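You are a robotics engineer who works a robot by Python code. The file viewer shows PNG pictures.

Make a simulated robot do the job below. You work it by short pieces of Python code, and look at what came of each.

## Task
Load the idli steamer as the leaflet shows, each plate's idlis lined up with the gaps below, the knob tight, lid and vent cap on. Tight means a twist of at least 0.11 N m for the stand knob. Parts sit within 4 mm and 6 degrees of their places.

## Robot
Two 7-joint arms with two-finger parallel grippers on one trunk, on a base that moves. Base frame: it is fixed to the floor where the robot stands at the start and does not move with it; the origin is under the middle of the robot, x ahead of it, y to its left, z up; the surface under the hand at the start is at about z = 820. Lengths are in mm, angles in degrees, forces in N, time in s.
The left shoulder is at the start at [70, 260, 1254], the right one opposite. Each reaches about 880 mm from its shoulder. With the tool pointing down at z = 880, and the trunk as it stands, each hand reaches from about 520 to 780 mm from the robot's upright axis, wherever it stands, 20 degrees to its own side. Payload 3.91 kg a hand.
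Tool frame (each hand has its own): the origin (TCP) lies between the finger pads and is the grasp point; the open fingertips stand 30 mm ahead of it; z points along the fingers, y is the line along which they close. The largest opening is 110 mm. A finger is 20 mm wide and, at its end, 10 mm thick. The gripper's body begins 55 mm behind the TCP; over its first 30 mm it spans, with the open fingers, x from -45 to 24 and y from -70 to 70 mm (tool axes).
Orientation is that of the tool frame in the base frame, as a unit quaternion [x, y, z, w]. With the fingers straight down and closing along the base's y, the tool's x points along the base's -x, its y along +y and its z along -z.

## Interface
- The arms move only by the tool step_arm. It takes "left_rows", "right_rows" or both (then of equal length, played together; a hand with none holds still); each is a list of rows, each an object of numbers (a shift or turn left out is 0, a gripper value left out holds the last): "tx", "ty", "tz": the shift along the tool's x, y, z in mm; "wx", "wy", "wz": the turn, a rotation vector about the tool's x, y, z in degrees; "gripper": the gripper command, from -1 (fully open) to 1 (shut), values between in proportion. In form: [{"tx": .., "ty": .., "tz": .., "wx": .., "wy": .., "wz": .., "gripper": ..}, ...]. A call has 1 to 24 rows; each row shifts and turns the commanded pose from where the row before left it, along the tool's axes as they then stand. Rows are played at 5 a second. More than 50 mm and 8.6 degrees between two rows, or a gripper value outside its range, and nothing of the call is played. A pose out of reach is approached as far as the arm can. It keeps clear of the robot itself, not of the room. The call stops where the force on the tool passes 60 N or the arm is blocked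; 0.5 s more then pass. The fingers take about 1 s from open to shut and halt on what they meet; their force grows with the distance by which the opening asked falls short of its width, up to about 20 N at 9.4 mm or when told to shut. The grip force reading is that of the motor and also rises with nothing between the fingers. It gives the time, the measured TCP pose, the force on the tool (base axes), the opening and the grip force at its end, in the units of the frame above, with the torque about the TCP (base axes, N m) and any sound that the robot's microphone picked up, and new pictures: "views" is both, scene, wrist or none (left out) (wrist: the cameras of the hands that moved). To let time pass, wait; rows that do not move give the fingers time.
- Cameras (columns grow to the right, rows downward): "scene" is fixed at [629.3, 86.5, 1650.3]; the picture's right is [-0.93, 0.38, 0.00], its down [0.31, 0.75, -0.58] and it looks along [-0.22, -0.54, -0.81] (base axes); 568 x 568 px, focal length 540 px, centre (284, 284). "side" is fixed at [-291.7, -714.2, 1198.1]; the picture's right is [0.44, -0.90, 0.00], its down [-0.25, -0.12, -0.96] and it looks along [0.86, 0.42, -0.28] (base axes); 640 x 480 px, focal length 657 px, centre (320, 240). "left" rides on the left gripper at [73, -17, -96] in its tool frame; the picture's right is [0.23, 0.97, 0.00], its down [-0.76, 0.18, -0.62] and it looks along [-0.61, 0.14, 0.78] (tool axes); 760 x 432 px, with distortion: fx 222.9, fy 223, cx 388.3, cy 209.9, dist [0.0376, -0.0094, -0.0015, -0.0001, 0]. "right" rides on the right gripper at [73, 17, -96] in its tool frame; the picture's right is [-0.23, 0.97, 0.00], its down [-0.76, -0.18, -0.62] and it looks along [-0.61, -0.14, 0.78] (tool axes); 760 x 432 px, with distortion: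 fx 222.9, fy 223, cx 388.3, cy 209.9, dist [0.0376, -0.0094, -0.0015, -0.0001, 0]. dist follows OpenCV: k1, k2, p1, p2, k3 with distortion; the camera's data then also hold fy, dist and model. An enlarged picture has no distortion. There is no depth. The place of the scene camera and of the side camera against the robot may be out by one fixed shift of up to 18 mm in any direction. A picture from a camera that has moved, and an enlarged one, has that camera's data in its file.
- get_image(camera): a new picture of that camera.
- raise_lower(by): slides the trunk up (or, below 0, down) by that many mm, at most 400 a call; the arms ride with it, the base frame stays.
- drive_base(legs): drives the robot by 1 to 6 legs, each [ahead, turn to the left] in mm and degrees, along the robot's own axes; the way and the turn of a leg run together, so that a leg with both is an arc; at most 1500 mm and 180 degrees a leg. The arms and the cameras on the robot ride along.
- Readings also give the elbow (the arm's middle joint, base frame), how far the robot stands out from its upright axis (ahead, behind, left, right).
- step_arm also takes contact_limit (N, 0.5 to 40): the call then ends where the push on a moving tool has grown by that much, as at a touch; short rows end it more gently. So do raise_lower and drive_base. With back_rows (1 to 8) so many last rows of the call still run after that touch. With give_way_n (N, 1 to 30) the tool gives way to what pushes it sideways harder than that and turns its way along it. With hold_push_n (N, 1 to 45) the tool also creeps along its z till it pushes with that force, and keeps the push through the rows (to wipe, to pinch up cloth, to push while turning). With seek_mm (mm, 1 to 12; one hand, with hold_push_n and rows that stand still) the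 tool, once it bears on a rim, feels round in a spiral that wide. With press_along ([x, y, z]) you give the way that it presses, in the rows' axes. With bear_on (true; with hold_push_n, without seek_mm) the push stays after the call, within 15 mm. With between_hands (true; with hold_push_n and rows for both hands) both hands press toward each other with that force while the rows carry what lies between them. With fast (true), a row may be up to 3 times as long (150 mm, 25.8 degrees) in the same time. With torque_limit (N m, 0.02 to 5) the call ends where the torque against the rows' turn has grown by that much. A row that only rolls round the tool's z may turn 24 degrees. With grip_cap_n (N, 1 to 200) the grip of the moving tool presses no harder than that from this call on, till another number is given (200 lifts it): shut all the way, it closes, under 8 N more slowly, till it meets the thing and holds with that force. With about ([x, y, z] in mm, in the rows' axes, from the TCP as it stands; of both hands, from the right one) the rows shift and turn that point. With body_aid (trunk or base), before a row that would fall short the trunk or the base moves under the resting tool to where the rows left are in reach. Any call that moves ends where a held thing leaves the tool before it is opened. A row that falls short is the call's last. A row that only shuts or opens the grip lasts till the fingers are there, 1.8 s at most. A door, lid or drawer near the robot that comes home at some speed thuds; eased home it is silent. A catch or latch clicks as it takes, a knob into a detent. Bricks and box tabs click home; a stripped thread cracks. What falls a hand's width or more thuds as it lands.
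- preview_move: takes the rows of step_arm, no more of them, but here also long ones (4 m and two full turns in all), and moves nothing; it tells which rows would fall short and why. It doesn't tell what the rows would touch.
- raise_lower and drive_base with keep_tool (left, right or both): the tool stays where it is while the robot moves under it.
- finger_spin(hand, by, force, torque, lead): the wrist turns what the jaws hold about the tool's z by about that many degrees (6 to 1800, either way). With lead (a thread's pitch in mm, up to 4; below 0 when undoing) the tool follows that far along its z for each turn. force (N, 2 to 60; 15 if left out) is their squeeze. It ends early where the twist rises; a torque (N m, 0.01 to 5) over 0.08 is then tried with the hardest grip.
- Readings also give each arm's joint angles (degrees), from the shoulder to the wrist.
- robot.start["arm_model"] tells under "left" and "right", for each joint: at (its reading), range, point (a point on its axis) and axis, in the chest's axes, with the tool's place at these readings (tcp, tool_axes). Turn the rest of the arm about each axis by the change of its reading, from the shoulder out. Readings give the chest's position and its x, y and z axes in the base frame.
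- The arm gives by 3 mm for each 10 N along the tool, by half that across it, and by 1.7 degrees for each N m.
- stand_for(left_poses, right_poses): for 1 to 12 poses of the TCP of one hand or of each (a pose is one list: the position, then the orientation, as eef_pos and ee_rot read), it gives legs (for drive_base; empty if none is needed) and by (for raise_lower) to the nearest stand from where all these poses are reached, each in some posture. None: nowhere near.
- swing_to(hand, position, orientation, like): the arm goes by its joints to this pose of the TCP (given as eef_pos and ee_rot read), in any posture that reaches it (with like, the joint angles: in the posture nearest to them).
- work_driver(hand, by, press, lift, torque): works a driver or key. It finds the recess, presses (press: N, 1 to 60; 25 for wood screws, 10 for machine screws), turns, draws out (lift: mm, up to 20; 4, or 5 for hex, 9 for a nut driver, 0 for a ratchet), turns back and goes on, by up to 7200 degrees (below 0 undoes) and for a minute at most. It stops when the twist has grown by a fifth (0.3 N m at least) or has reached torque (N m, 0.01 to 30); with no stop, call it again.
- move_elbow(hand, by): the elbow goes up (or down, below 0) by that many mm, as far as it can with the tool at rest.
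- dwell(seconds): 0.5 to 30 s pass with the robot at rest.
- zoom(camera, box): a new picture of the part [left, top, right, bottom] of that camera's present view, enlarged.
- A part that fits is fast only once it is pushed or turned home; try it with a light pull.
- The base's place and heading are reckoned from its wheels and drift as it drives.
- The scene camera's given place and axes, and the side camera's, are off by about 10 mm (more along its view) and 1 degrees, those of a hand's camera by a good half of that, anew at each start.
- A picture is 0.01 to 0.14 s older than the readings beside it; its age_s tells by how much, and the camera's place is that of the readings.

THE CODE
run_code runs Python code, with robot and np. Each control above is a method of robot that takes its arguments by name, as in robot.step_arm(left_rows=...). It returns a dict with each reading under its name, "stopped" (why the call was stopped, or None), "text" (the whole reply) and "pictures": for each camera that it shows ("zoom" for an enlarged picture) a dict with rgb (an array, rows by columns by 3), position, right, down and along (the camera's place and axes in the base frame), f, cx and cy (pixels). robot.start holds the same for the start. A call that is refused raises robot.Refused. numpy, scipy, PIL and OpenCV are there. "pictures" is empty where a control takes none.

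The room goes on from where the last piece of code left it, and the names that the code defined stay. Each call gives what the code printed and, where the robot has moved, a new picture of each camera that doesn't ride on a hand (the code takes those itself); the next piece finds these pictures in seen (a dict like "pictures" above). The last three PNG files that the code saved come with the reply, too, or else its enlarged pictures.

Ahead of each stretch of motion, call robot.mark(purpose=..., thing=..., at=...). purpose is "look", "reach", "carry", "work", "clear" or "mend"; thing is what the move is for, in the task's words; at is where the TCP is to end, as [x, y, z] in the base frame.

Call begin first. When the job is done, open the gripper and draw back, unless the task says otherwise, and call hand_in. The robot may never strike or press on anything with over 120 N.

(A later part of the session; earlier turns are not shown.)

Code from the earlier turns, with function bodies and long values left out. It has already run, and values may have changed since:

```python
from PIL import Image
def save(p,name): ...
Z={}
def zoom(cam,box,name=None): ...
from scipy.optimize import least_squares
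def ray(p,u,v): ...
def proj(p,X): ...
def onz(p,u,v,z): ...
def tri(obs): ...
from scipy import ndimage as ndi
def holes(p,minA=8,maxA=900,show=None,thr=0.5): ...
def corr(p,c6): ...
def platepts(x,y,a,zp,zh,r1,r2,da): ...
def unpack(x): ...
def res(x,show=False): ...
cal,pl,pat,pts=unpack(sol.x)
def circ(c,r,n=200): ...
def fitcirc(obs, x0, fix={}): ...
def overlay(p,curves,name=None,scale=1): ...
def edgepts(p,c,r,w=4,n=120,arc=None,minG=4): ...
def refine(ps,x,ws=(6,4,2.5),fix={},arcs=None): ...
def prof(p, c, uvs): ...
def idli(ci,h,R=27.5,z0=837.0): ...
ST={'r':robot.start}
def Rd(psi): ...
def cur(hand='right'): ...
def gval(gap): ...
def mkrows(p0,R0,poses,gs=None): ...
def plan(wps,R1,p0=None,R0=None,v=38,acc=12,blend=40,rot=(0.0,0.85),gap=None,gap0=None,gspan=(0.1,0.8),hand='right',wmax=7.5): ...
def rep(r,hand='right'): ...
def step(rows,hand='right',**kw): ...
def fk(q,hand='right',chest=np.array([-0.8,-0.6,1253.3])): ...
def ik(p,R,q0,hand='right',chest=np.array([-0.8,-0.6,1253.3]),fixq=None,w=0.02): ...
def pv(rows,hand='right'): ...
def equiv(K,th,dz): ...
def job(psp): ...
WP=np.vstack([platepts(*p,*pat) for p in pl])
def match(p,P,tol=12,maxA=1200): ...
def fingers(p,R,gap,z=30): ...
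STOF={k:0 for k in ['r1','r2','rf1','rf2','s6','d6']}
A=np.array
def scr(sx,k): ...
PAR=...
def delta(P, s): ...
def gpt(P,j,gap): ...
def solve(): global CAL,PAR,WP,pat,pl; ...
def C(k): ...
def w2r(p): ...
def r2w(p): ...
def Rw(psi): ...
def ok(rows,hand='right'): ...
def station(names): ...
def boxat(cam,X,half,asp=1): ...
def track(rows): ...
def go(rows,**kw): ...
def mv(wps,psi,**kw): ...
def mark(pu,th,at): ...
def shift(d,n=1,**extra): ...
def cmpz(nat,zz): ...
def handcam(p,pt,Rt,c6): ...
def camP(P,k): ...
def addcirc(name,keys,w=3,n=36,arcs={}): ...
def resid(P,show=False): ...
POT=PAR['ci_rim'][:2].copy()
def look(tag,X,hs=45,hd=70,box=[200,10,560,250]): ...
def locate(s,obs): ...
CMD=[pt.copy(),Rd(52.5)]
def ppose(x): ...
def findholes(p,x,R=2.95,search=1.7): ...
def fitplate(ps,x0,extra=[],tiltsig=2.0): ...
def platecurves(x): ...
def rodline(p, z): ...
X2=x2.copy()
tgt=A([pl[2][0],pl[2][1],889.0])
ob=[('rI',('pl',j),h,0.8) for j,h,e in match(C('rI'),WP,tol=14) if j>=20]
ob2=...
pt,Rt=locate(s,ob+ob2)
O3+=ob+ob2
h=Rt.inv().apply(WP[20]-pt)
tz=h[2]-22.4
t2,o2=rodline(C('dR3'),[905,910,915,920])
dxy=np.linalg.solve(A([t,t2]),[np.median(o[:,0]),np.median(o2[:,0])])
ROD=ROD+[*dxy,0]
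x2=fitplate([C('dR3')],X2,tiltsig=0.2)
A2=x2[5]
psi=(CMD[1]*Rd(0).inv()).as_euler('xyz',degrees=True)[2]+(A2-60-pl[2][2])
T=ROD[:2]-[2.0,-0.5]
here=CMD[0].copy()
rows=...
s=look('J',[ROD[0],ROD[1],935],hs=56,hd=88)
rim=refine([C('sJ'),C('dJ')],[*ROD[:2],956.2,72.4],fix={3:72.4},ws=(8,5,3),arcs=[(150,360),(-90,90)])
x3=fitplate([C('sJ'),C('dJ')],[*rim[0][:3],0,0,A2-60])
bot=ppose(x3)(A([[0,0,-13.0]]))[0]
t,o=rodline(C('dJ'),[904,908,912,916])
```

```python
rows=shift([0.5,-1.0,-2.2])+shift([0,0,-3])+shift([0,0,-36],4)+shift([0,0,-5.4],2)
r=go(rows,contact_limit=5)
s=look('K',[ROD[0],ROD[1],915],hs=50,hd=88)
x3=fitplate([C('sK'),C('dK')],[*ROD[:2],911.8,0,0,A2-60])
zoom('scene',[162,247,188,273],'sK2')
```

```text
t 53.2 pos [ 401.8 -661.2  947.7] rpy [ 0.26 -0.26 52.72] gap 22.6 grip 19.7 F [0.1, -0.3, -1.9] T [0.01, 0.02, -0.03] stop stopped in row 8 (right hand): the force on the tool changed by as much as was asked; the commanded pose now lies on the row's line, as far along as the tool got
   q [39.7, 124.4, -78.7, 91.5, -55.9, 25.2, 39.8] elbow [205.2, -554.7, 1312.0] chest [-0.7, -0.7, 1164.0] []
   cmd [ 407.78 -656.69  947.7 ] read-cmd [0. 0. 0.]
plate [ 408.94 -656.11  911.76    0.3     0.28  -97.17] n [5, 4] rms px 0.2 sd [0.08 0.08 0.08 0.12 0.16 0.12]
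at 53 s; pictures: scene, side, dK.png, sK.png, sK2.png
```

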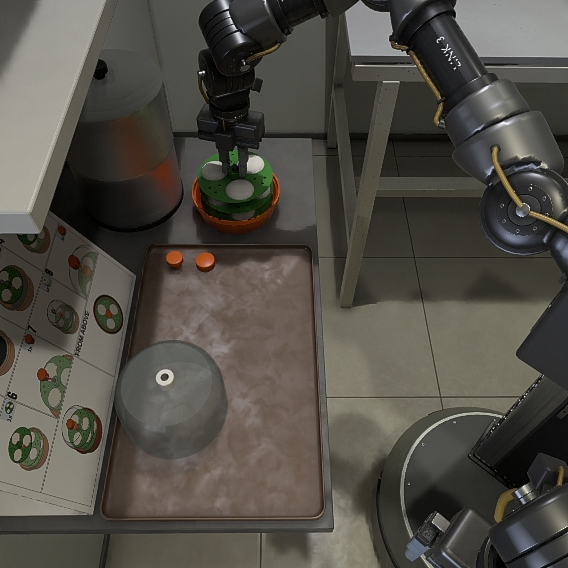

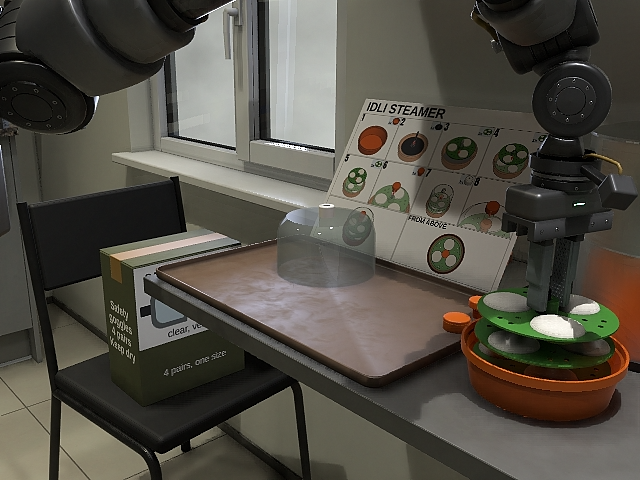

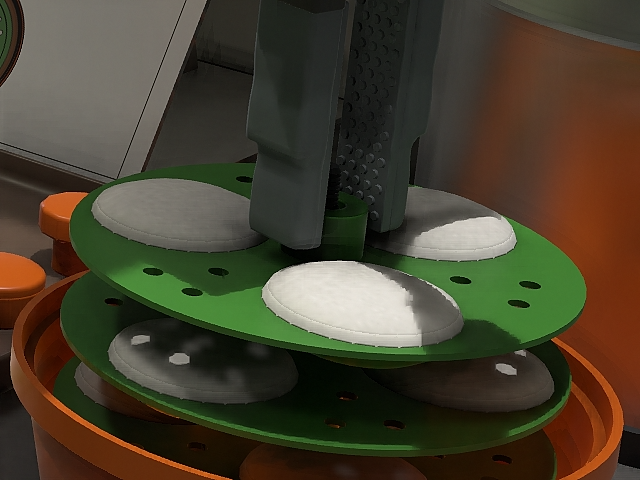

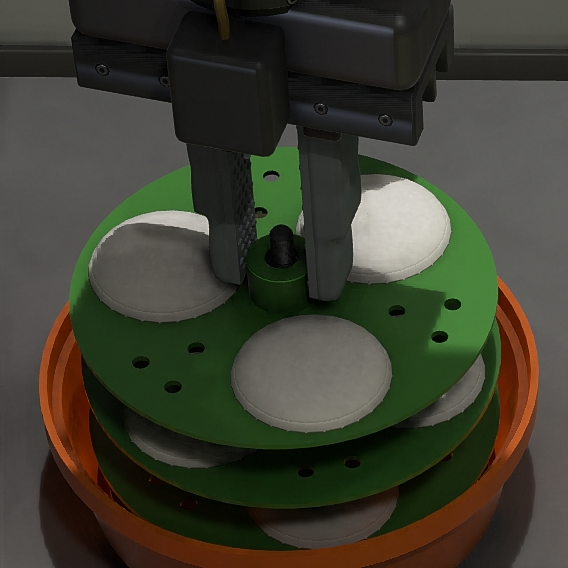

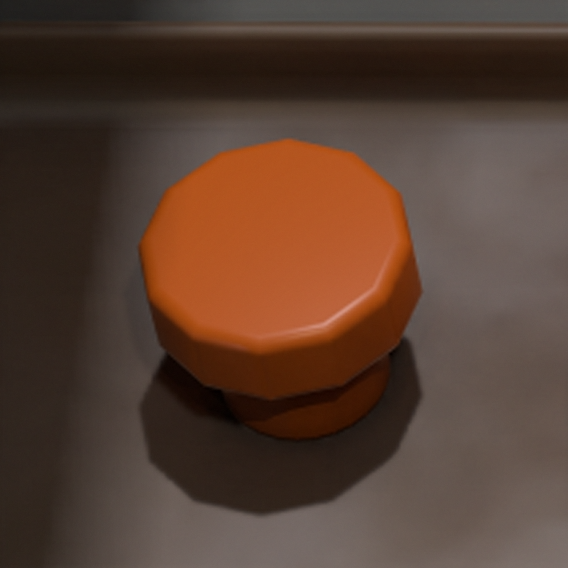

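```python
X3=x3.copy(); A3=x3[5]
K=PAR['pt_knob']
V=A([onz(C('sK2'),u,v,849.3) for u,v in [(289,139),(357,154),(400,193),(222,153),(167,191),(139.5,247)]])
def f12(x):
    d=V[:,:2]-x[:2]; return np.linalg.norm(d,axis=1)-16
so=least_squares(f12,K[:2]); d=V[:,:2]-so.x; ang=np.degrees(np.arctan2(d[:,1],d[:,0])); print(so.x,K,np.linalg.norm(d,axis=1),ang%30)
print('tray rim',[onz(C('s1'),u,v,838) for u,v in [(133,283),(225,283),(42,330),(30,400)]])
print('rim h',tri([(C('s1'),57,287),(C('d1'),404,225)]))
ob2=[('sK',scr(-1,1),A([321,108.5]),1.),('sK',scr(-1,2),A([386,120]),1.),('sK',scr(-1,-2),A([102.5,70.5]),1.)]
zoom('side',boxat('side',[*POT,1010],60),'dK2'); STOF['dK2']=STOF['sK']
```

```text
[ 568.14 -554.55] [ 567.66 -554.25  850.47] [16.13 16.   15.75 16.05 15.93 15.82] [8.77 8.22 8.82 7.1  6.41 7.8 ]
tray rim [array([ 558.51, -594.49,  838.  ]), array([ 503.93, -572.51,  838.  ]), array([ 621.79, -578.9 ,  838.  ]), array([ 641.8 , -528.94,  838.  ])]
rim h (array([ 604.18, -610.61,  836.11]), [0.3, 0.3])
at 53 s; pictures: dK2.png
```

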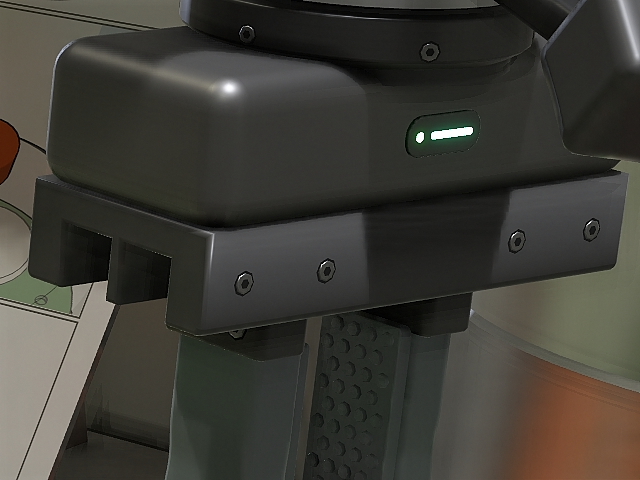

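```python
ob2+=[('dK2',scr(1,2),A([244.5,283.5]),1),('dK2',scr(1,1),A([326.5,271]),1),('dK2',scr(1,-1),A([517,241.5]),1),('dK2',scr(1,-2),A([591.5,230]),1)]
pt,Rt=locate(STOF['sK'],ob2); O3+=ob2
CMD=[pt-[1.0,0,0],Rd(53.0)]
mark('clear','third plate',CMD[0]+[0,0,35])
r=go([dict(tz=-2.0,gripper=gval(33))])
tgt=A([K[0]+0.2,K[1]-0.1,886.0])
mark('reach','knob',[tgt[0],tgt[1],869])
rows=mv([CMD[0]+[2,2,38],[tgt[0],tgt[1],965],tgt],52.8,v=40,blend=34,gap=41,gspan=(0.2,0.6)); print(len(rows))
r=go(rows)
s=look('L',[tgt[0],tgt[1],905],hs=56,hd=74)
zoom('side',boxat('side',[*POT,915],50),'dR4'); zoom('scene',boxat('scene',[*POT,915],44),'sR4')
save(Z['rL'],'a.png');save(Z['dL'],'b.png');save(Z['sL'],'c.png')
```

```text
tool [ 408.29 -656.87  948.34] [ 0.28 -0.24 53.22] max res 0.8 n 7 tool-cmd [ 0.51 -0.18  0.64]
t 54.1 pos [ 403.9 -661.   950.6] rpy [ 0.26 -0.26 52.72] gap 32.7 grip 0.2 F [0.3, 0.0, -0.6] T [0.0, -0.02, -0.02] stop None
   q [39.4, 124.6, -78.2, 91.6, -56.1, 25.3, 39.9] elbow [203.9, -554.2, 1316.4] chest [-0.8, -0.6, 1164.1] []
   cmd [ 407.29 -656.87  950.34] read-cmd [2.59 0.39 0.26]
11
t 56.8 pos [ 564.  -559.6  886.4] rpy [ 0.1  -0.05 52.46] gap 40.5 grip 0.0 F [-0.6, -0.2, 0.8] T [0.0, -0.04, 0.02] stop None
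   q [10.5, 103.0, -37.0, 82.6, -65.4, 15.9, 52.8] elbow [341.5, -541.1, 1235.9] chest [-0.8, -0.7, 1164.1] []
   cmd [ 567.86 -554.35  886.  ] read-cmd [1.32 0.53 0.4 ]
at 57 s; pictures: scene, side, a.png, b.png, c.png
```

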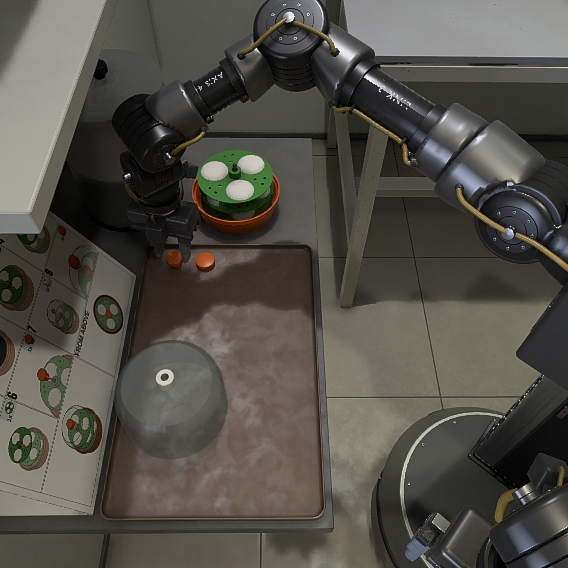

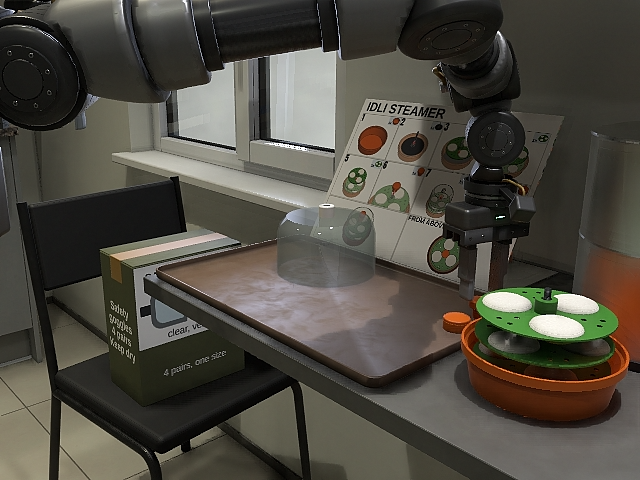

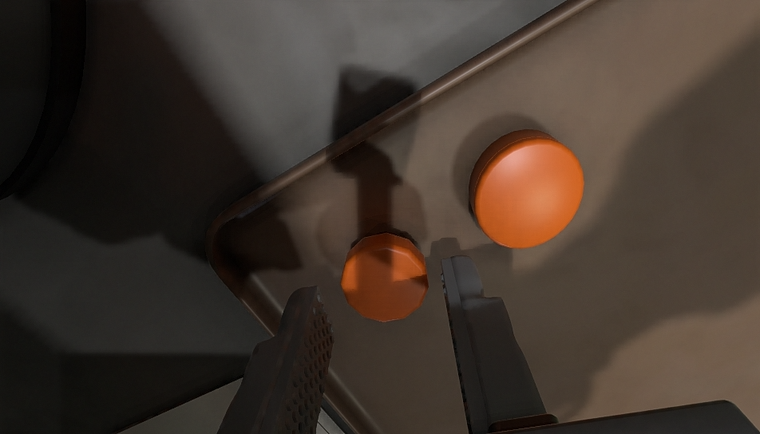

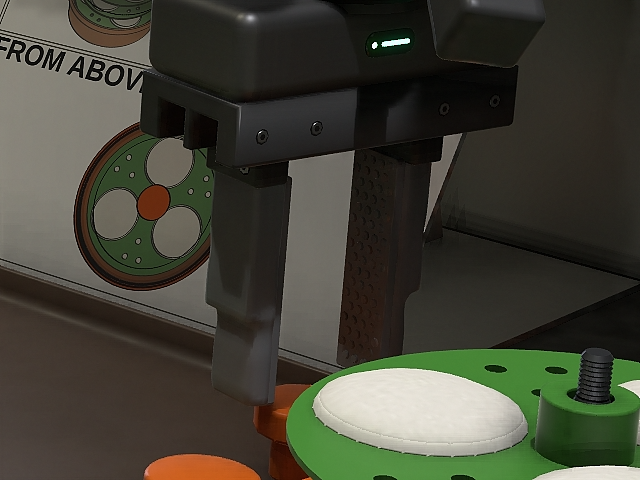

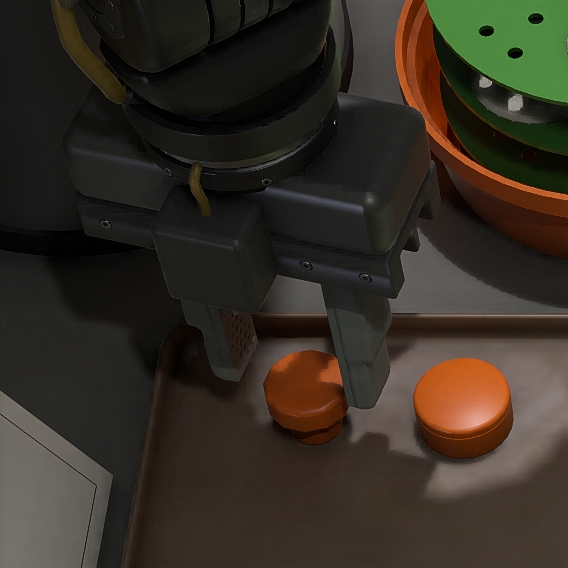

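```python
ob2=[('dL',scr(1,2),A([262.5,136.5]),.8),('dL',scr(1,1),A([317,128.5]),.8),('dL',scr(1,-1),A([445,109]),.8),('dL',scr(1,-2),A([495,101.5]),.8),
('sL',scr(-1,1),A([305.5,265]),1.),('sL',scr(-1,2),A([365,277.5]),1.),('sL',scr(-1,-2),A([105,223.5]),1.)]
pt,Rt=locate(s,ob2)
print('stem',refine([C('sK2'),C('d8'),C('s4')],[567.8,-554.4,824.8,9.9],ws=(8,5),arcs=[(20,130),(130,200),(20,130)]))
print(prof(C('d8'),K,[(307.5,152),(526,138),(344,200),(477,210),(340,258)]))
def knobcur(c,a=7.8,z=850.4):
    out=[]
    for r_,zz in [(16,z-1.0),(16,z-9.2),(15,z)]:
        v=A([[c[0]+r_*np.cos(np.radians(a+30*i)),c[1]+r_*np.sin(np.radians(a+30*i)),zz] for i in range(13)])
        out.append(np.vstack([np.linspace(v[i],v[i+1],12) for i in range(12)]))
    return out+[circ([c[0],c[1],z-25.8],10)]
KC=A([567.95,-554.35])
zoom('right',[350,130,470,200],'rL2'); STOF['rL2']=s
im1=overlay(C('sK2'),knobcur(KC)); im2=overlay(C('d8'),knobcur(KC)); overlay(C('rL'),knobcur(KC)+fingers(pt,Rt,40.5),'b.png',2)
Image.fromarray(np.hstack([im1[:480],im2])).save('a.png')
print('knob in tool',Rt.inv().apply([*KC,850.4]-pt))
print('rod',refine([C('sR4'),C('dR4')],[*ROD,3.0],ws=(4,3)))
x3=fitplate([C('sR4'),C('dR4')],X3)
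save(Z['sR4'],'c.png')
```

```text
tool [ 568.61 -553.92  885.87] [ 0.12 -0.07 52.94] max res 1.0 n 7 tool-cmd [ 0.75  0.43 -0.13]
stem (array([ 568.33, -555.49,  824.72,   10.23]), 315, 0.1844138721379771)
[(-15.4, 842.0), (16.4, 847.8), (-9.5, 834.8), (10.2, 835.4), (-9.4, 825.3)]
knob in tool [ 0.78  0.19 35.47]
rod (array([ 408.57, -655.64,  938.6 ,    2.99]), 214, 0.05186405430382379)
plate [ 409.02 -655.14  911.67   -0.05    0.04  -97.16] n [9, 5] rms px 0.11 sd [0.05 0.03 0.04 0.07 0.05 0.04]
at 57 s; pictures: b.png, a.png, c.png
```

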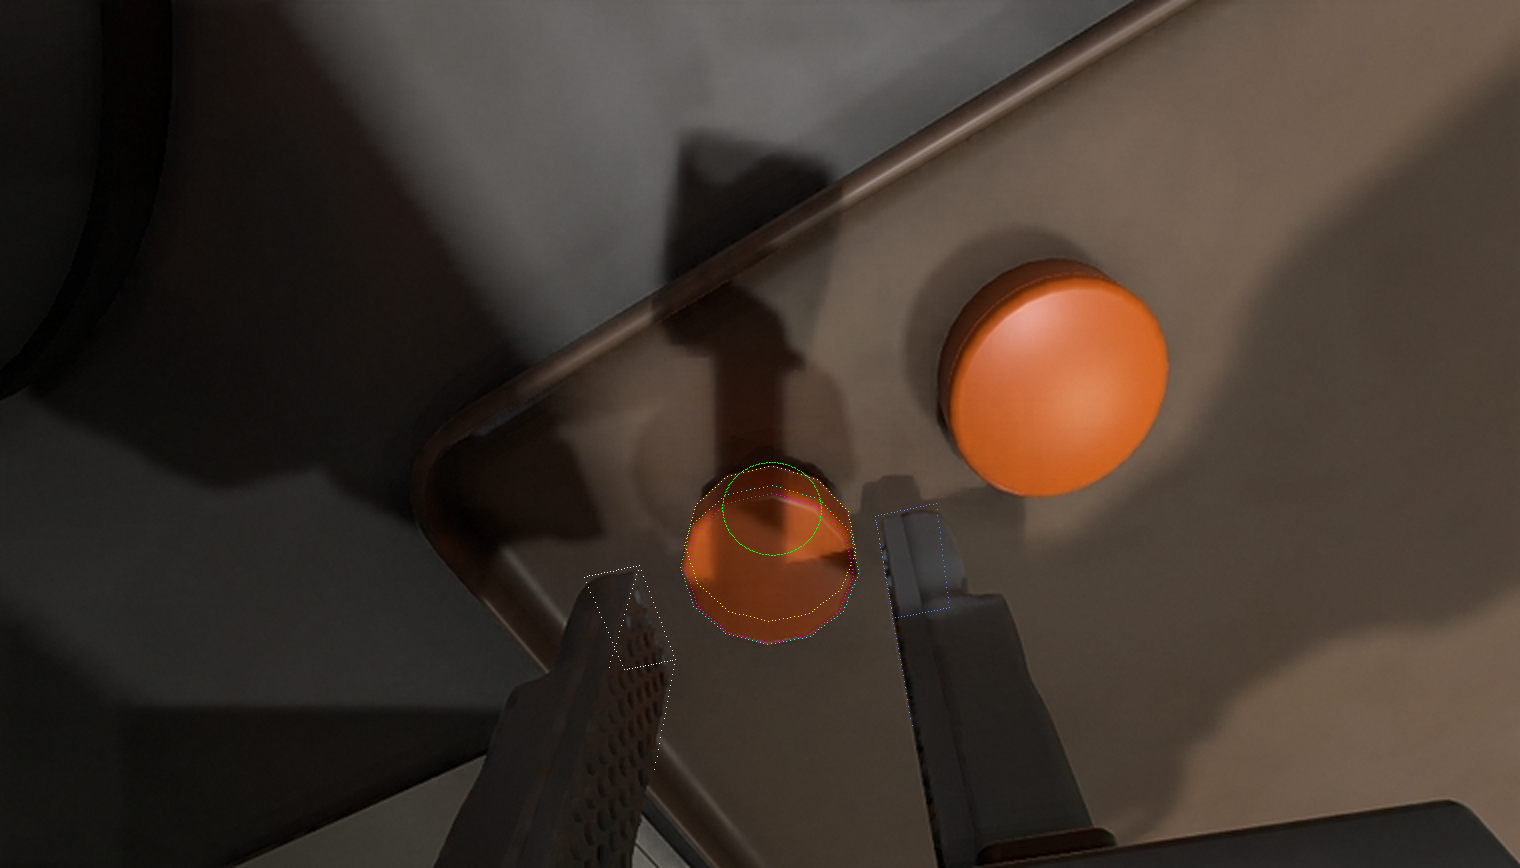

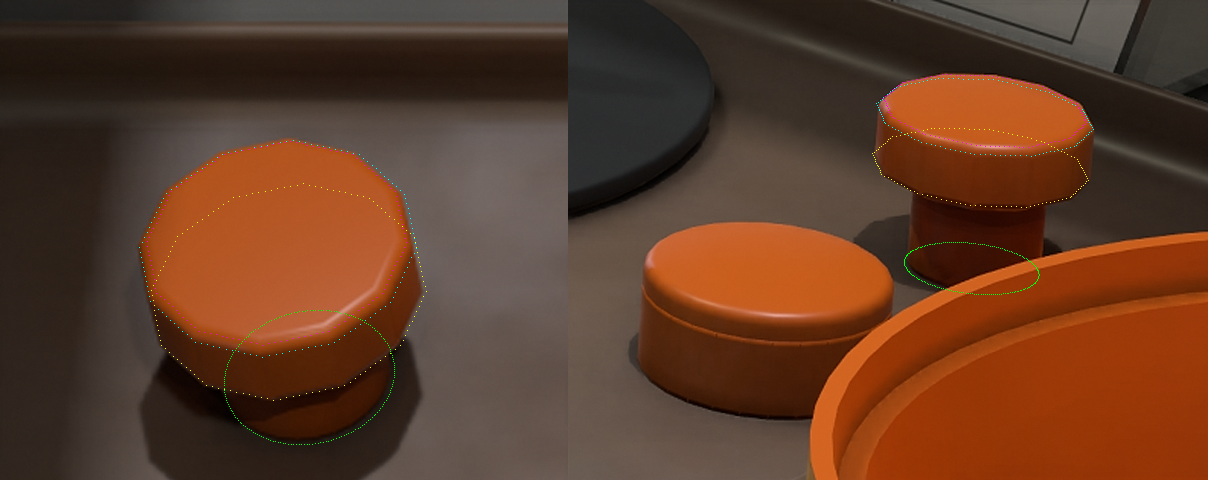

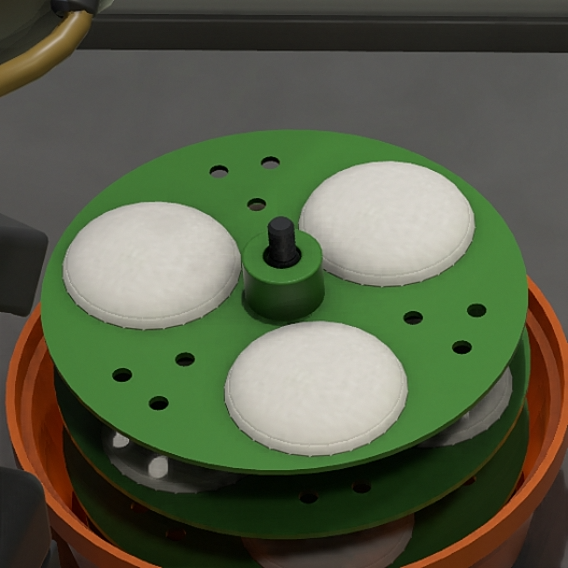

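```python
ROD=A([408.57,-655.64,938.6]); X3=x3.copy()
KC=A([568.15,-554.6]); h=Rt.inv().apply([*KC,850.4]-pt); print(h); tz=h[2]-18.5
OFFK=pt-CMD[0]
r=go([dict(tx=h[0]*.8,ty=h[1]*.8,tz=tz*.5,gripper=gval(37)),dict(tx=h[0]*.2,ty=h[1]*.2,tz=tz*.4),dict(tz=tz*.1),dict(gripper=1)])
assert 27<r['right_finger_gap']<33
# knob's foot lies 44.3 below the TCP
T=ROD[:2]-[1.0,0.0]
mark('carry','knob',[ROD[0],ROD[1],974])
here=CMD[0].copy()
rows=mv([here+[0,0,50],[here[0]-40,here[1]-15,1002],[*T,1002],[*T,988]],52.8,v=34,acc=10,blend=30); print(len(rows))
r=go(rows)
s=look('M',[ROD[0],ROD[1],985],hs=44,hd=72)
```

```text
[ 0.86 -0.12 35.46]
t 58.2 pos [ 563.8 -560.1  869.7] rpy [ 0.1  -0.05 52.46] gap 30.4 grip 19.8 F [0.4, -1.5, 0.6] T [-0.01, -0.03, -0.01] stop None
   q [10.3, 101.5, -38.1, 81.9, -64.0, 15.0, 52.7] elbow [339.2, -539.9, 1224.0] chest [-0.9, -0.5, 1164.1] []
   cmd [ 567.43 -555.11  869.04] read-cmd [1.55 0.79 0.66]
12
t 61.0 pos [ 402.6 -660.4  988.9] rpy [ 0.26  0.   52.46] gap 30.3 grip 20.2 F [-0.9, 0.5, -0.6] T [0.02, -0.02, -0.01] stop None
   q [38.0, 127.3, -72.9, 91.2, -61.0, 28.0, 38.2] elbow [197.6, -546.2, 1332.8] chest [-0.8, -0.6, 1164.1] []
   cmd [ 407.57 -655.64  988.  ] read-cmd [ 1.01 -0.24  0.9 ]
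at 61 s; pictures: scene, side, rM.png, dM.png, sM.png
```

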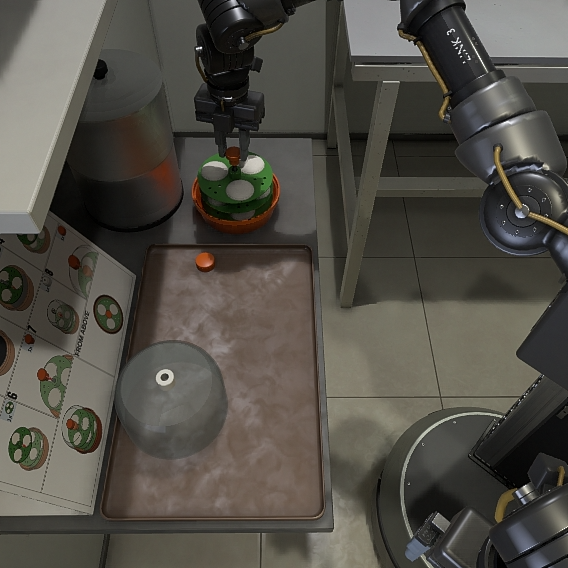

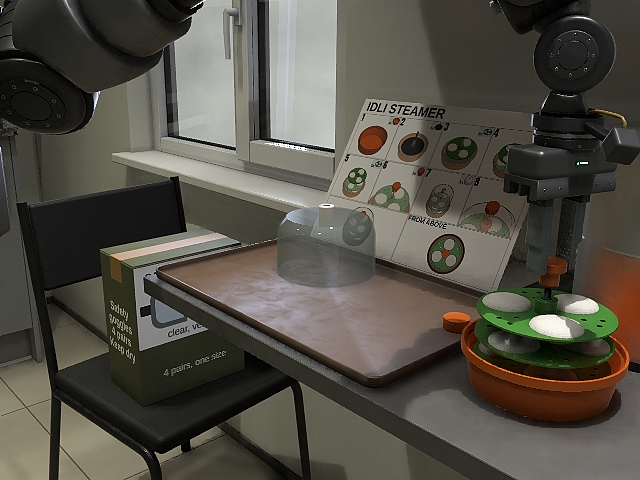

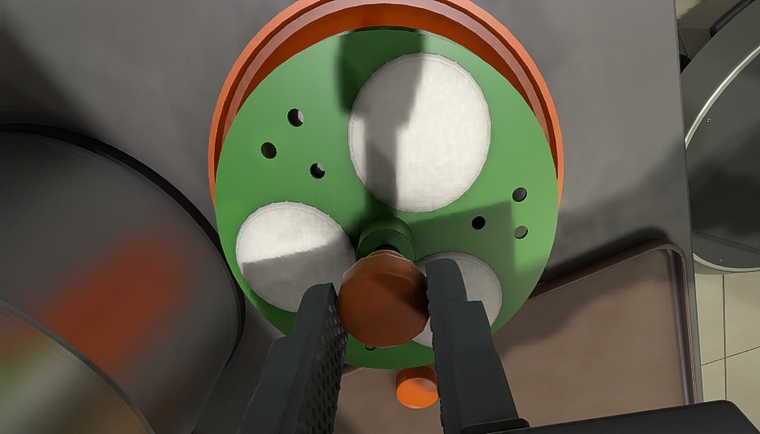

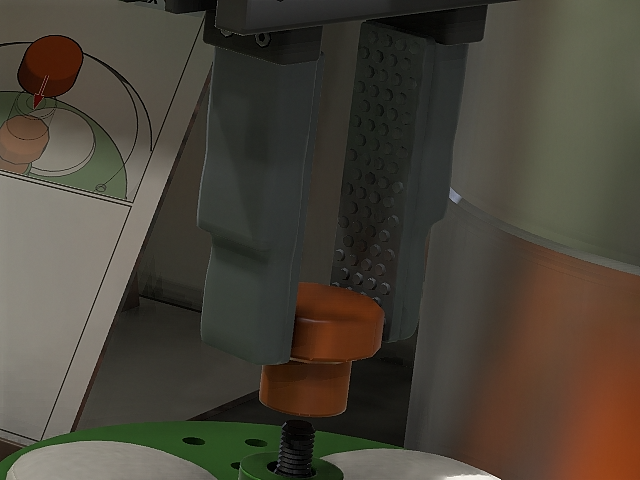

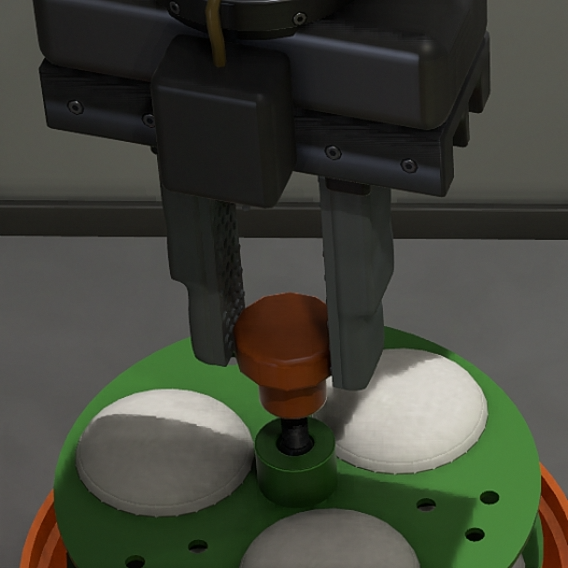

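```python
def cyl(p,c,zs,r,w=2.5,ch=None):
    n=A(c[:2])-p['position'][:2]; n=n/np.linalg.norm(n); t=A([-n[1],n[0],0]); s=np.arange(-r-w,r+w,.04); out=[]
    im=ndi.gaussian_filter(p['rgb'].astype(float),(0.8,0.8,0))
    if ch is not None: im=ch(im)[...,None]
    for zz in zs:
        uv=proj(p,A([c[0],c[1],zz])+s[:,None]*t)-.5
        v=np.stack([ndi.map_coordinates(im[...,k],[uv[:,1],uv[:,0]],order=1) for k in range(im.shape[2])],1)
        g=ndi.gaussian_filter1d(np.linalg.norm(np.gradient(v,axis=0),axis=1),3)
        a=s[s<-r+w][g[s<-r+w].argmax()]; b=s[s>r-w][g[s>r-w].argmax()]; out.append(((a+b)/2,b-a))
    return t[:2],A(out)
zoom('side',boxat('side',[*ROD[:2],948],32),'dM2'); zoom('scene',boxat('scene',[*ROD[:2],948],20),'sM2'); zoom('side',boxat('side',[*ROD[:2],1050],60),'dM3'); STOF['dM3']=s
org=lambda im:(im[...,0]-im[...,1])/(im.sum(2)+10)*300
t1,o1=cyl(C('dM2'),ROD,[946,948,950,952,954],9.9,ch=org); t2,o2=cyl(C('sM2'),ROD,[945,946,947,948,949],9.9,ch=org)
print(o1.T,o2.T,sep='\n')
dk=np.linalg.solve(A([t1,t2]),[np.median(o1[:,0]),np.median(o2[:,0])]); print('knob - rod',dk)
a=overlay(C('dM2'),knobcur(ROD[:2]+dk,z=969.3)+[circ(ROD,3)]); b_=overlay(C('sM2'),knobcur(ROD[:2]+dk,z=969.3)+[circ(ROD,3)])
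Image.fromarray(np.hstack([a,b_[40:520]])).save('a.png')
```

```text
[[-0.28 -0.3  -0.38 -0.18  0.24]
 [20.16 20.04 19.96 19.72 21.2 ]]
[[ 0.44 -0.14 -0.08  1.12  0.34]
 [18.4  19.64 19.6  17.04 18.36]]
knob - rod [ 0.28 -0.25]
at 61 s; pictures: sM2.png, dM3.png, a.png
```

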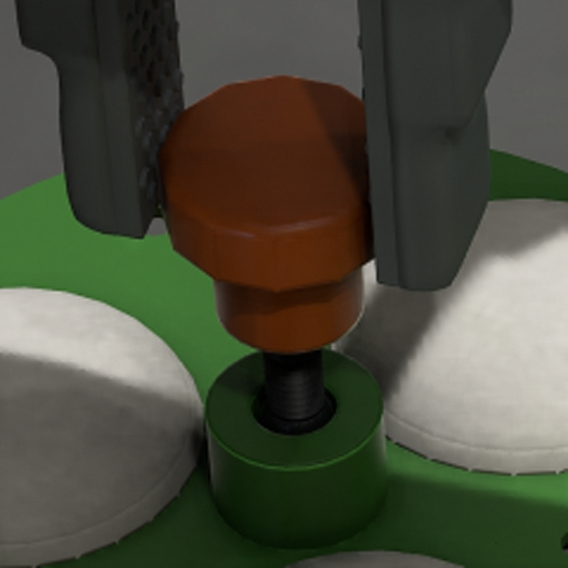

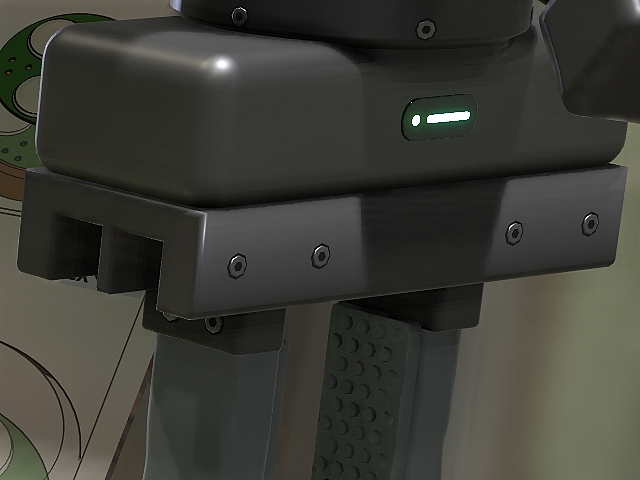

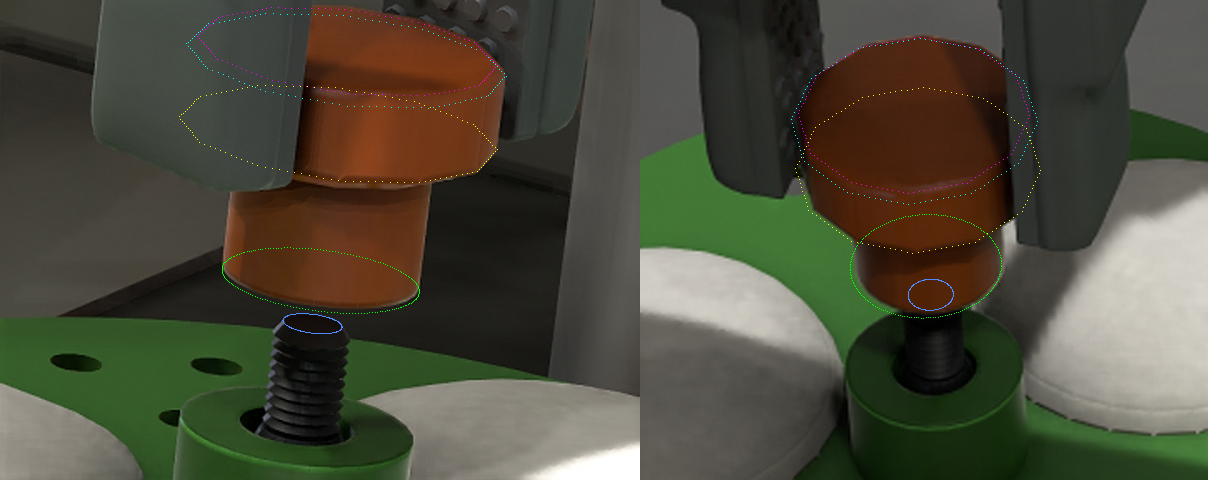

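```python
ob2=[('dM3',scr(1,2),A([237.5,266]),1),('dM3',scr(1,1),A([321,256]),1),('dM3',scr(1,-1),A([514.5,233]),1),('dM3',scr(1,-2),A([590.5,224]),1),
('sM',scr(-1,1),A([333,152.5]),1.),('sM',scr(-1,2),A([408.5,166]),1.),('sM',scr(-1,-2),A([76,106.5]),1.)]
pt,Rt=locate(s,ob2); print('knob in tool',Rt.inv().apply([ROD[0]-0.15,ROD[1]-0.3,969.4]-pt))
rows=shift([0.15,0.3,-2.5])+shift([0,0,-15],10)
r=go(rows,contact_limit=4)
zoom('side',boxat('side',[*ROD[:2],940],32),'dN'); zoom('scene',boxat('scene',[*ROD[:2],940],20),'sN')
```

```text
tool [ 408.24 -655.64  989.26] [ 0.2   0.03 52.98] max res 0.8 n 7 tool-cmd [ 0.67 -0.    1.26]
knob in tool [ 0.12 -0.39 19.86]
t 63.4 pos [ 401.3 -659.2  974.2] rpy [-0.05 -0.1  52.72] gap 30.3 grip 19.6 F [-0.7, 1.2, 0.2] T [-0.03, 0.03, 0.0] stop stopped in row 10 (right hand): the force on the tool changed by as much as was asked; the commanded pose now lies on the row's line, as far along as the tool got
   q [39.1, 126.2, -74.6, 91.5, -59.9, 26.6, 38.8] elbow [198.3, -549.1, 1322.4] chest [-1.1, -0.3, 1164.1] []
   cmd [ 407.27 -654.69  974.2 ] read-cmd [0. 0. 0.]
at 63 s; pictures: scene, side, dN.png, sN.png
```

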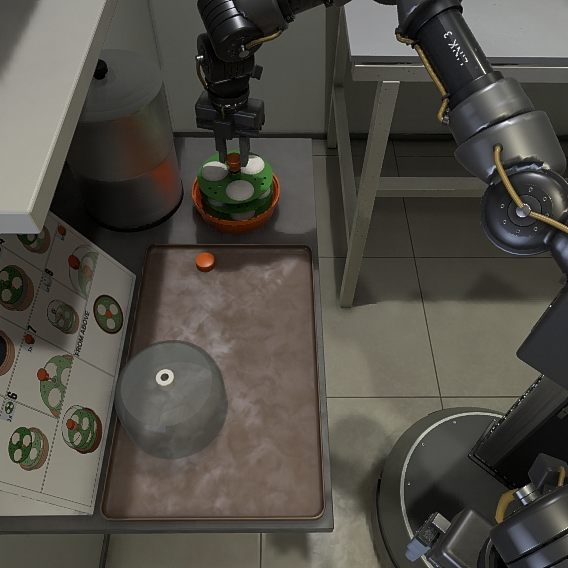

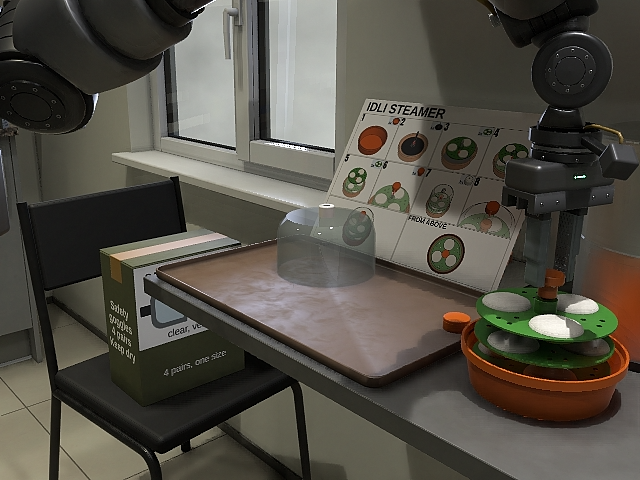

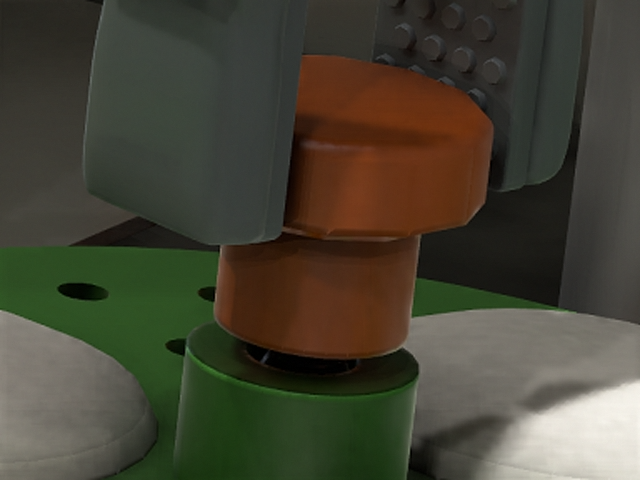

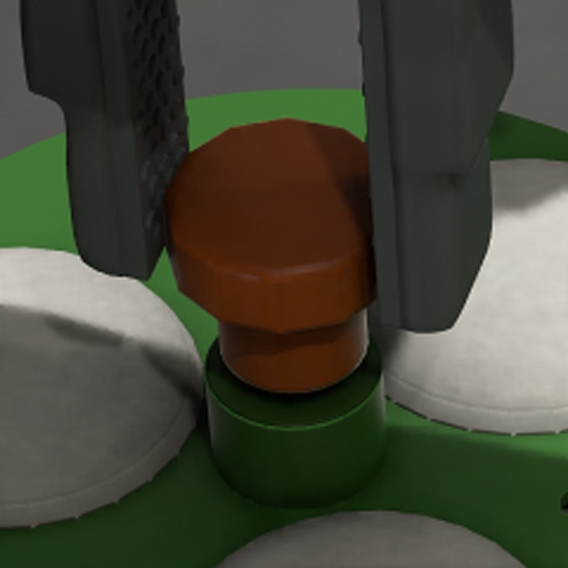

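```python
def knobz(k):
    # height of the head's far top edge and the stem's near foot, in the side camera
    p=C(k); n=ROD[:2]-p['position'][:2]; n=n/np.linalg.norm(n)
    im=ndi.gaussian_filter(p['rgb'].astype(float),(1,1,0)); o=org(im); out=[]
    zs=np.arange(922,975,.02)
    uv=proj(p,np.stack([ROD[0]-n[0]*9.3+0*zs,ROD[1]-n[1]*9.3+0*zs,zs],1))-.5
    v=ndi.map_coordinates(o,[uv[:,1],uv[:,0]],order=1); r_=ndi.map_coordinates(im[...,0],[uv[:,1],uv[:,0]],order=1)
    return zs,v,r_
zs,v,r_=knobz('dN')
for z in np.arange(924,934,.4): i=np.argmin(abs(zs-z)); print(round(z,1),round(v[i]),round(r_[i]),end=' | ')
overlay(C('dN'),knobcur(ROD[:2],z=955.0)+[circ([*X3[:2],926.65],12)],'a.png',2);
print(ST['r']['text'])
```

```text
924.0 -40 46 | 924.4 -40 45 | 924.8 -41 44 | 925.2 -53 41 | 925.6 -67 42 | 926.0 -59 31 | 926.4 -33 24 | 926.8 -40 20 | 927.2 -41 14 | 927.6 -47 8 | 928.0 -14 7 | 928.4 11 2 | 928.8 6 1 | 929.2 -2 2 | 929.6 5 1 | 930.0 54 12 | 930.4 65 68 | 930.8 72 83 | 931.2 66 96 | 931.6 69 96 | 932.0 69 96 | 932.4 69 96 | 932.8 67 95 | 933.2 70 94 | 933.6 69 93 | clock: 63.4
left_eef_pos: [444.8, 110.7, 1088.9]
left_ee_rot: [-0.214, 0.977, 0.0, 0.0]
left_wrist_force: [0.3, -0.1, 0.0]
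left_ft_torque: [0.0, -0.03, 0.02]
left_finger_gap: 109.9
left_grip_force: 0.0
left_joint angles: [139.8, -15.5, -122.7, 89.6, -40.0, 47.8, -157.1]
left_elbow: [226.9, 254.2, 1425.5]
right_eef_pos: [401.3, -659.2, 974.2]
right_ee_rot: [-0.444, 0.896, 0.0, 0.001]
right_wrist_force: [-0.7, 1.2, 0.2]
right_ft_torque: [-0.03, 0.03, 0.0]
right_finger_gap: 30.3
right_grip_force: 19.6
right_joint angles: [39.1, 126.2, -74.6, 91.5, -59.9, 26.6, 38.8]
right_elbow: [198.3, -549.1, 1322.4]
right joints allow a turn about the tool's z of: [140.0, -240.0]
trunk travel left (down, up): [-675.0, 265.0]
robot x, y, heading: [1.1, 1.7, 24.8]
stands out: [501.0, 284.0, 330.0, 828.0]
chest position: [-1.1, -0.3, 1164.1]
chest axes: [[0.9082, 0.4185, 0.0], [-0.4185, 0.9082, 0.0001], [0.0, -0.0001, 1.0]]
stopped in row 10 (right hand): the force on the tool changed by as much as was asked; the commanded pose now lies on the row's line, as far along as the tool got
at 63 s; pictures: a.png
```

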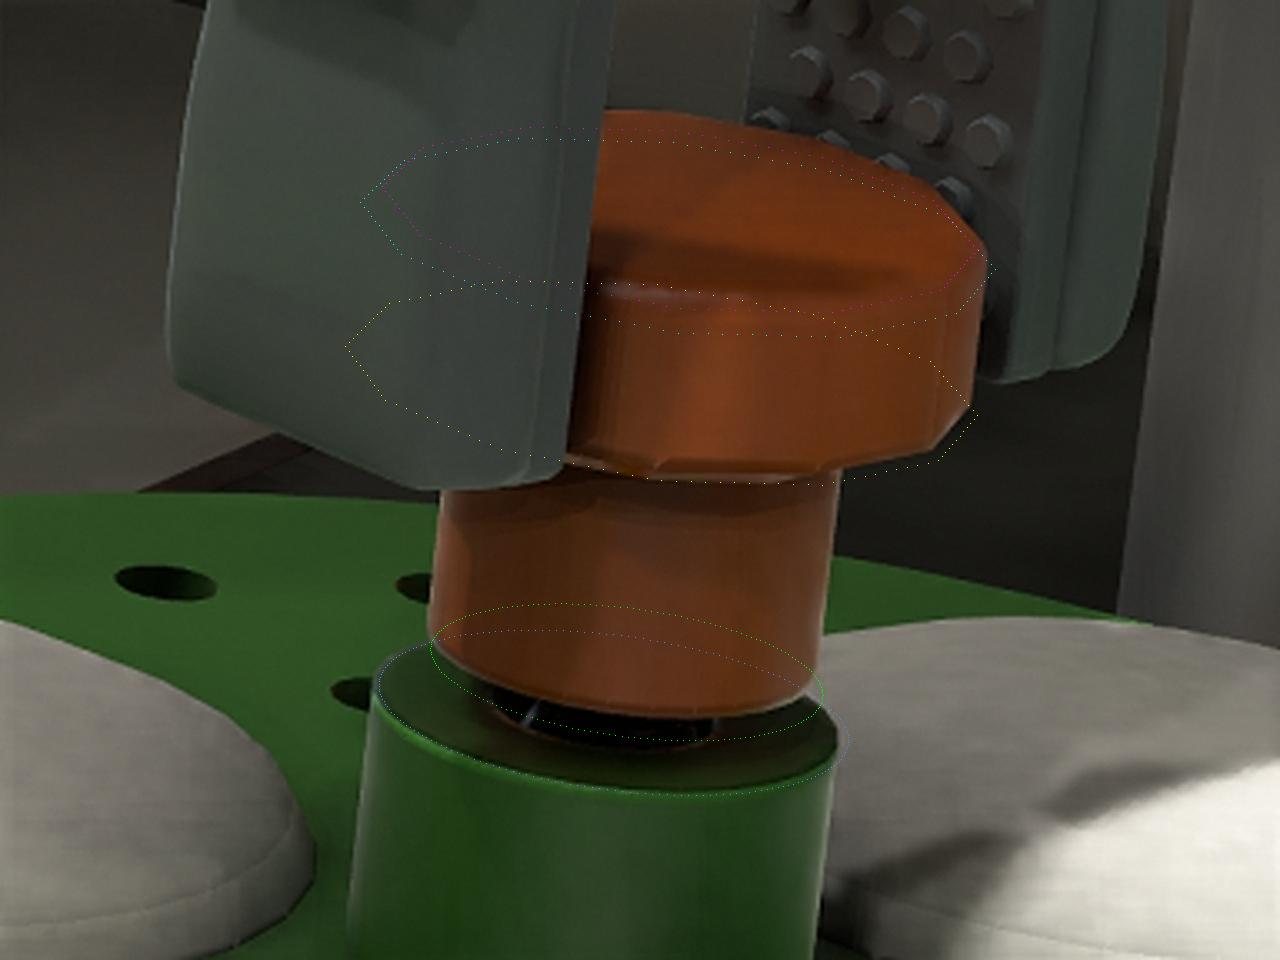

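```python
mark('work','knob',[ROD[0],ROD[1],971])
r=rep(robot.finger_spin(hand='right',by=720,force=15,torque=0.16,lead=1.25))
print(r['text'])
zoom('side',boxat('side',[*ROD[:2],940],32),'dO'); zoom('scene',boxat('scene',[*POT,915],44),'sO'); zoom('side',boxat('side',[*POT,905],88),'dO2')
x=fitplate([C('sO'),C('dO2')],X3)
```

```text
t 110.7 pos [ 401.3 -660.3  972.8] rpy [-0.26 -0.   52.36] gap 46.4 grip 0.1 F [-0.7, 0.1, 0.4] T [0.01, -0.01, -0.01] stop None
   q [36.0, 127.0, -75.8, 92.6, -55.2, 27.4, 41.0] elbow [202.7, -545.8, 1333.6] chest [-0.9, -0.5, 1164.1] [('left_mean force', [-0.02, -0.12, 0.15]), ('right_mean force', [-0.17, 0.2, 0.04])]
clock: 110.7
left_eef_pos: [445.0, 110.6, 1088.9]
left_ee_rot: [-0.214, 0.977, 0.0, 0.0]
left_wrist_force: [0.7, 0.2, -1.0]
left_mean force: [-0.02, -0.12, 0.15]
left_ft_torque: [0.0, 0.04, 0.02]
left_finger_gap: 109.9
left_grip_force: 0.2
left_joint angles: [139.8, -15.5, -122.7, 89.6, -40.0, 47.8, -157.1]
left_elbow: [226.9, 254.2, 1425.5]
right_eef_pos: [401.3, -660.3, 972.8]
right_ee_rot: [-0.441, 0.897, -0.002, 0.001]
right_wrist_force: [-0.7, 0.1, 0.4]
right_mean force: [-0.17, 0.2, 0.04]
right_ft_torque: [0.01, -0.01, -0.01]
right_finger_gap: 46.4
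right_grip_force: 0.1
right_joint angles: [36.0, 127.0, -75.8, 92.6, -55.2, 27.4, 41.0]
right_elbow: [202.7, -545.8, 1333.6]
trunk travel left (down, up): [-675.0, 265.0]
robot x, y, heading: [1.1, 1.7, 24.8]
stands out: [501.0, 284.0, 330.0, 828.0]
chest position: [-0.9, -0.5, 1164.1]
chest axes: [[0.9082, 0.4185, -0.0001], [-0.4185, 0.9082, 0.0003], [0.0002, -0.0003, 1.0]]
fingers rolled: 720.0
strokes: 6
plate [ 408.89 -654.87  911.67    0.02    0.08 -100.93] n [4, 5] rms px 0.2 sd [0.09 0.06 0.07 0.11 0.13 0.12]
at 111 s; pictures: scene, side, dO.png, sO.png, dO2.png
```

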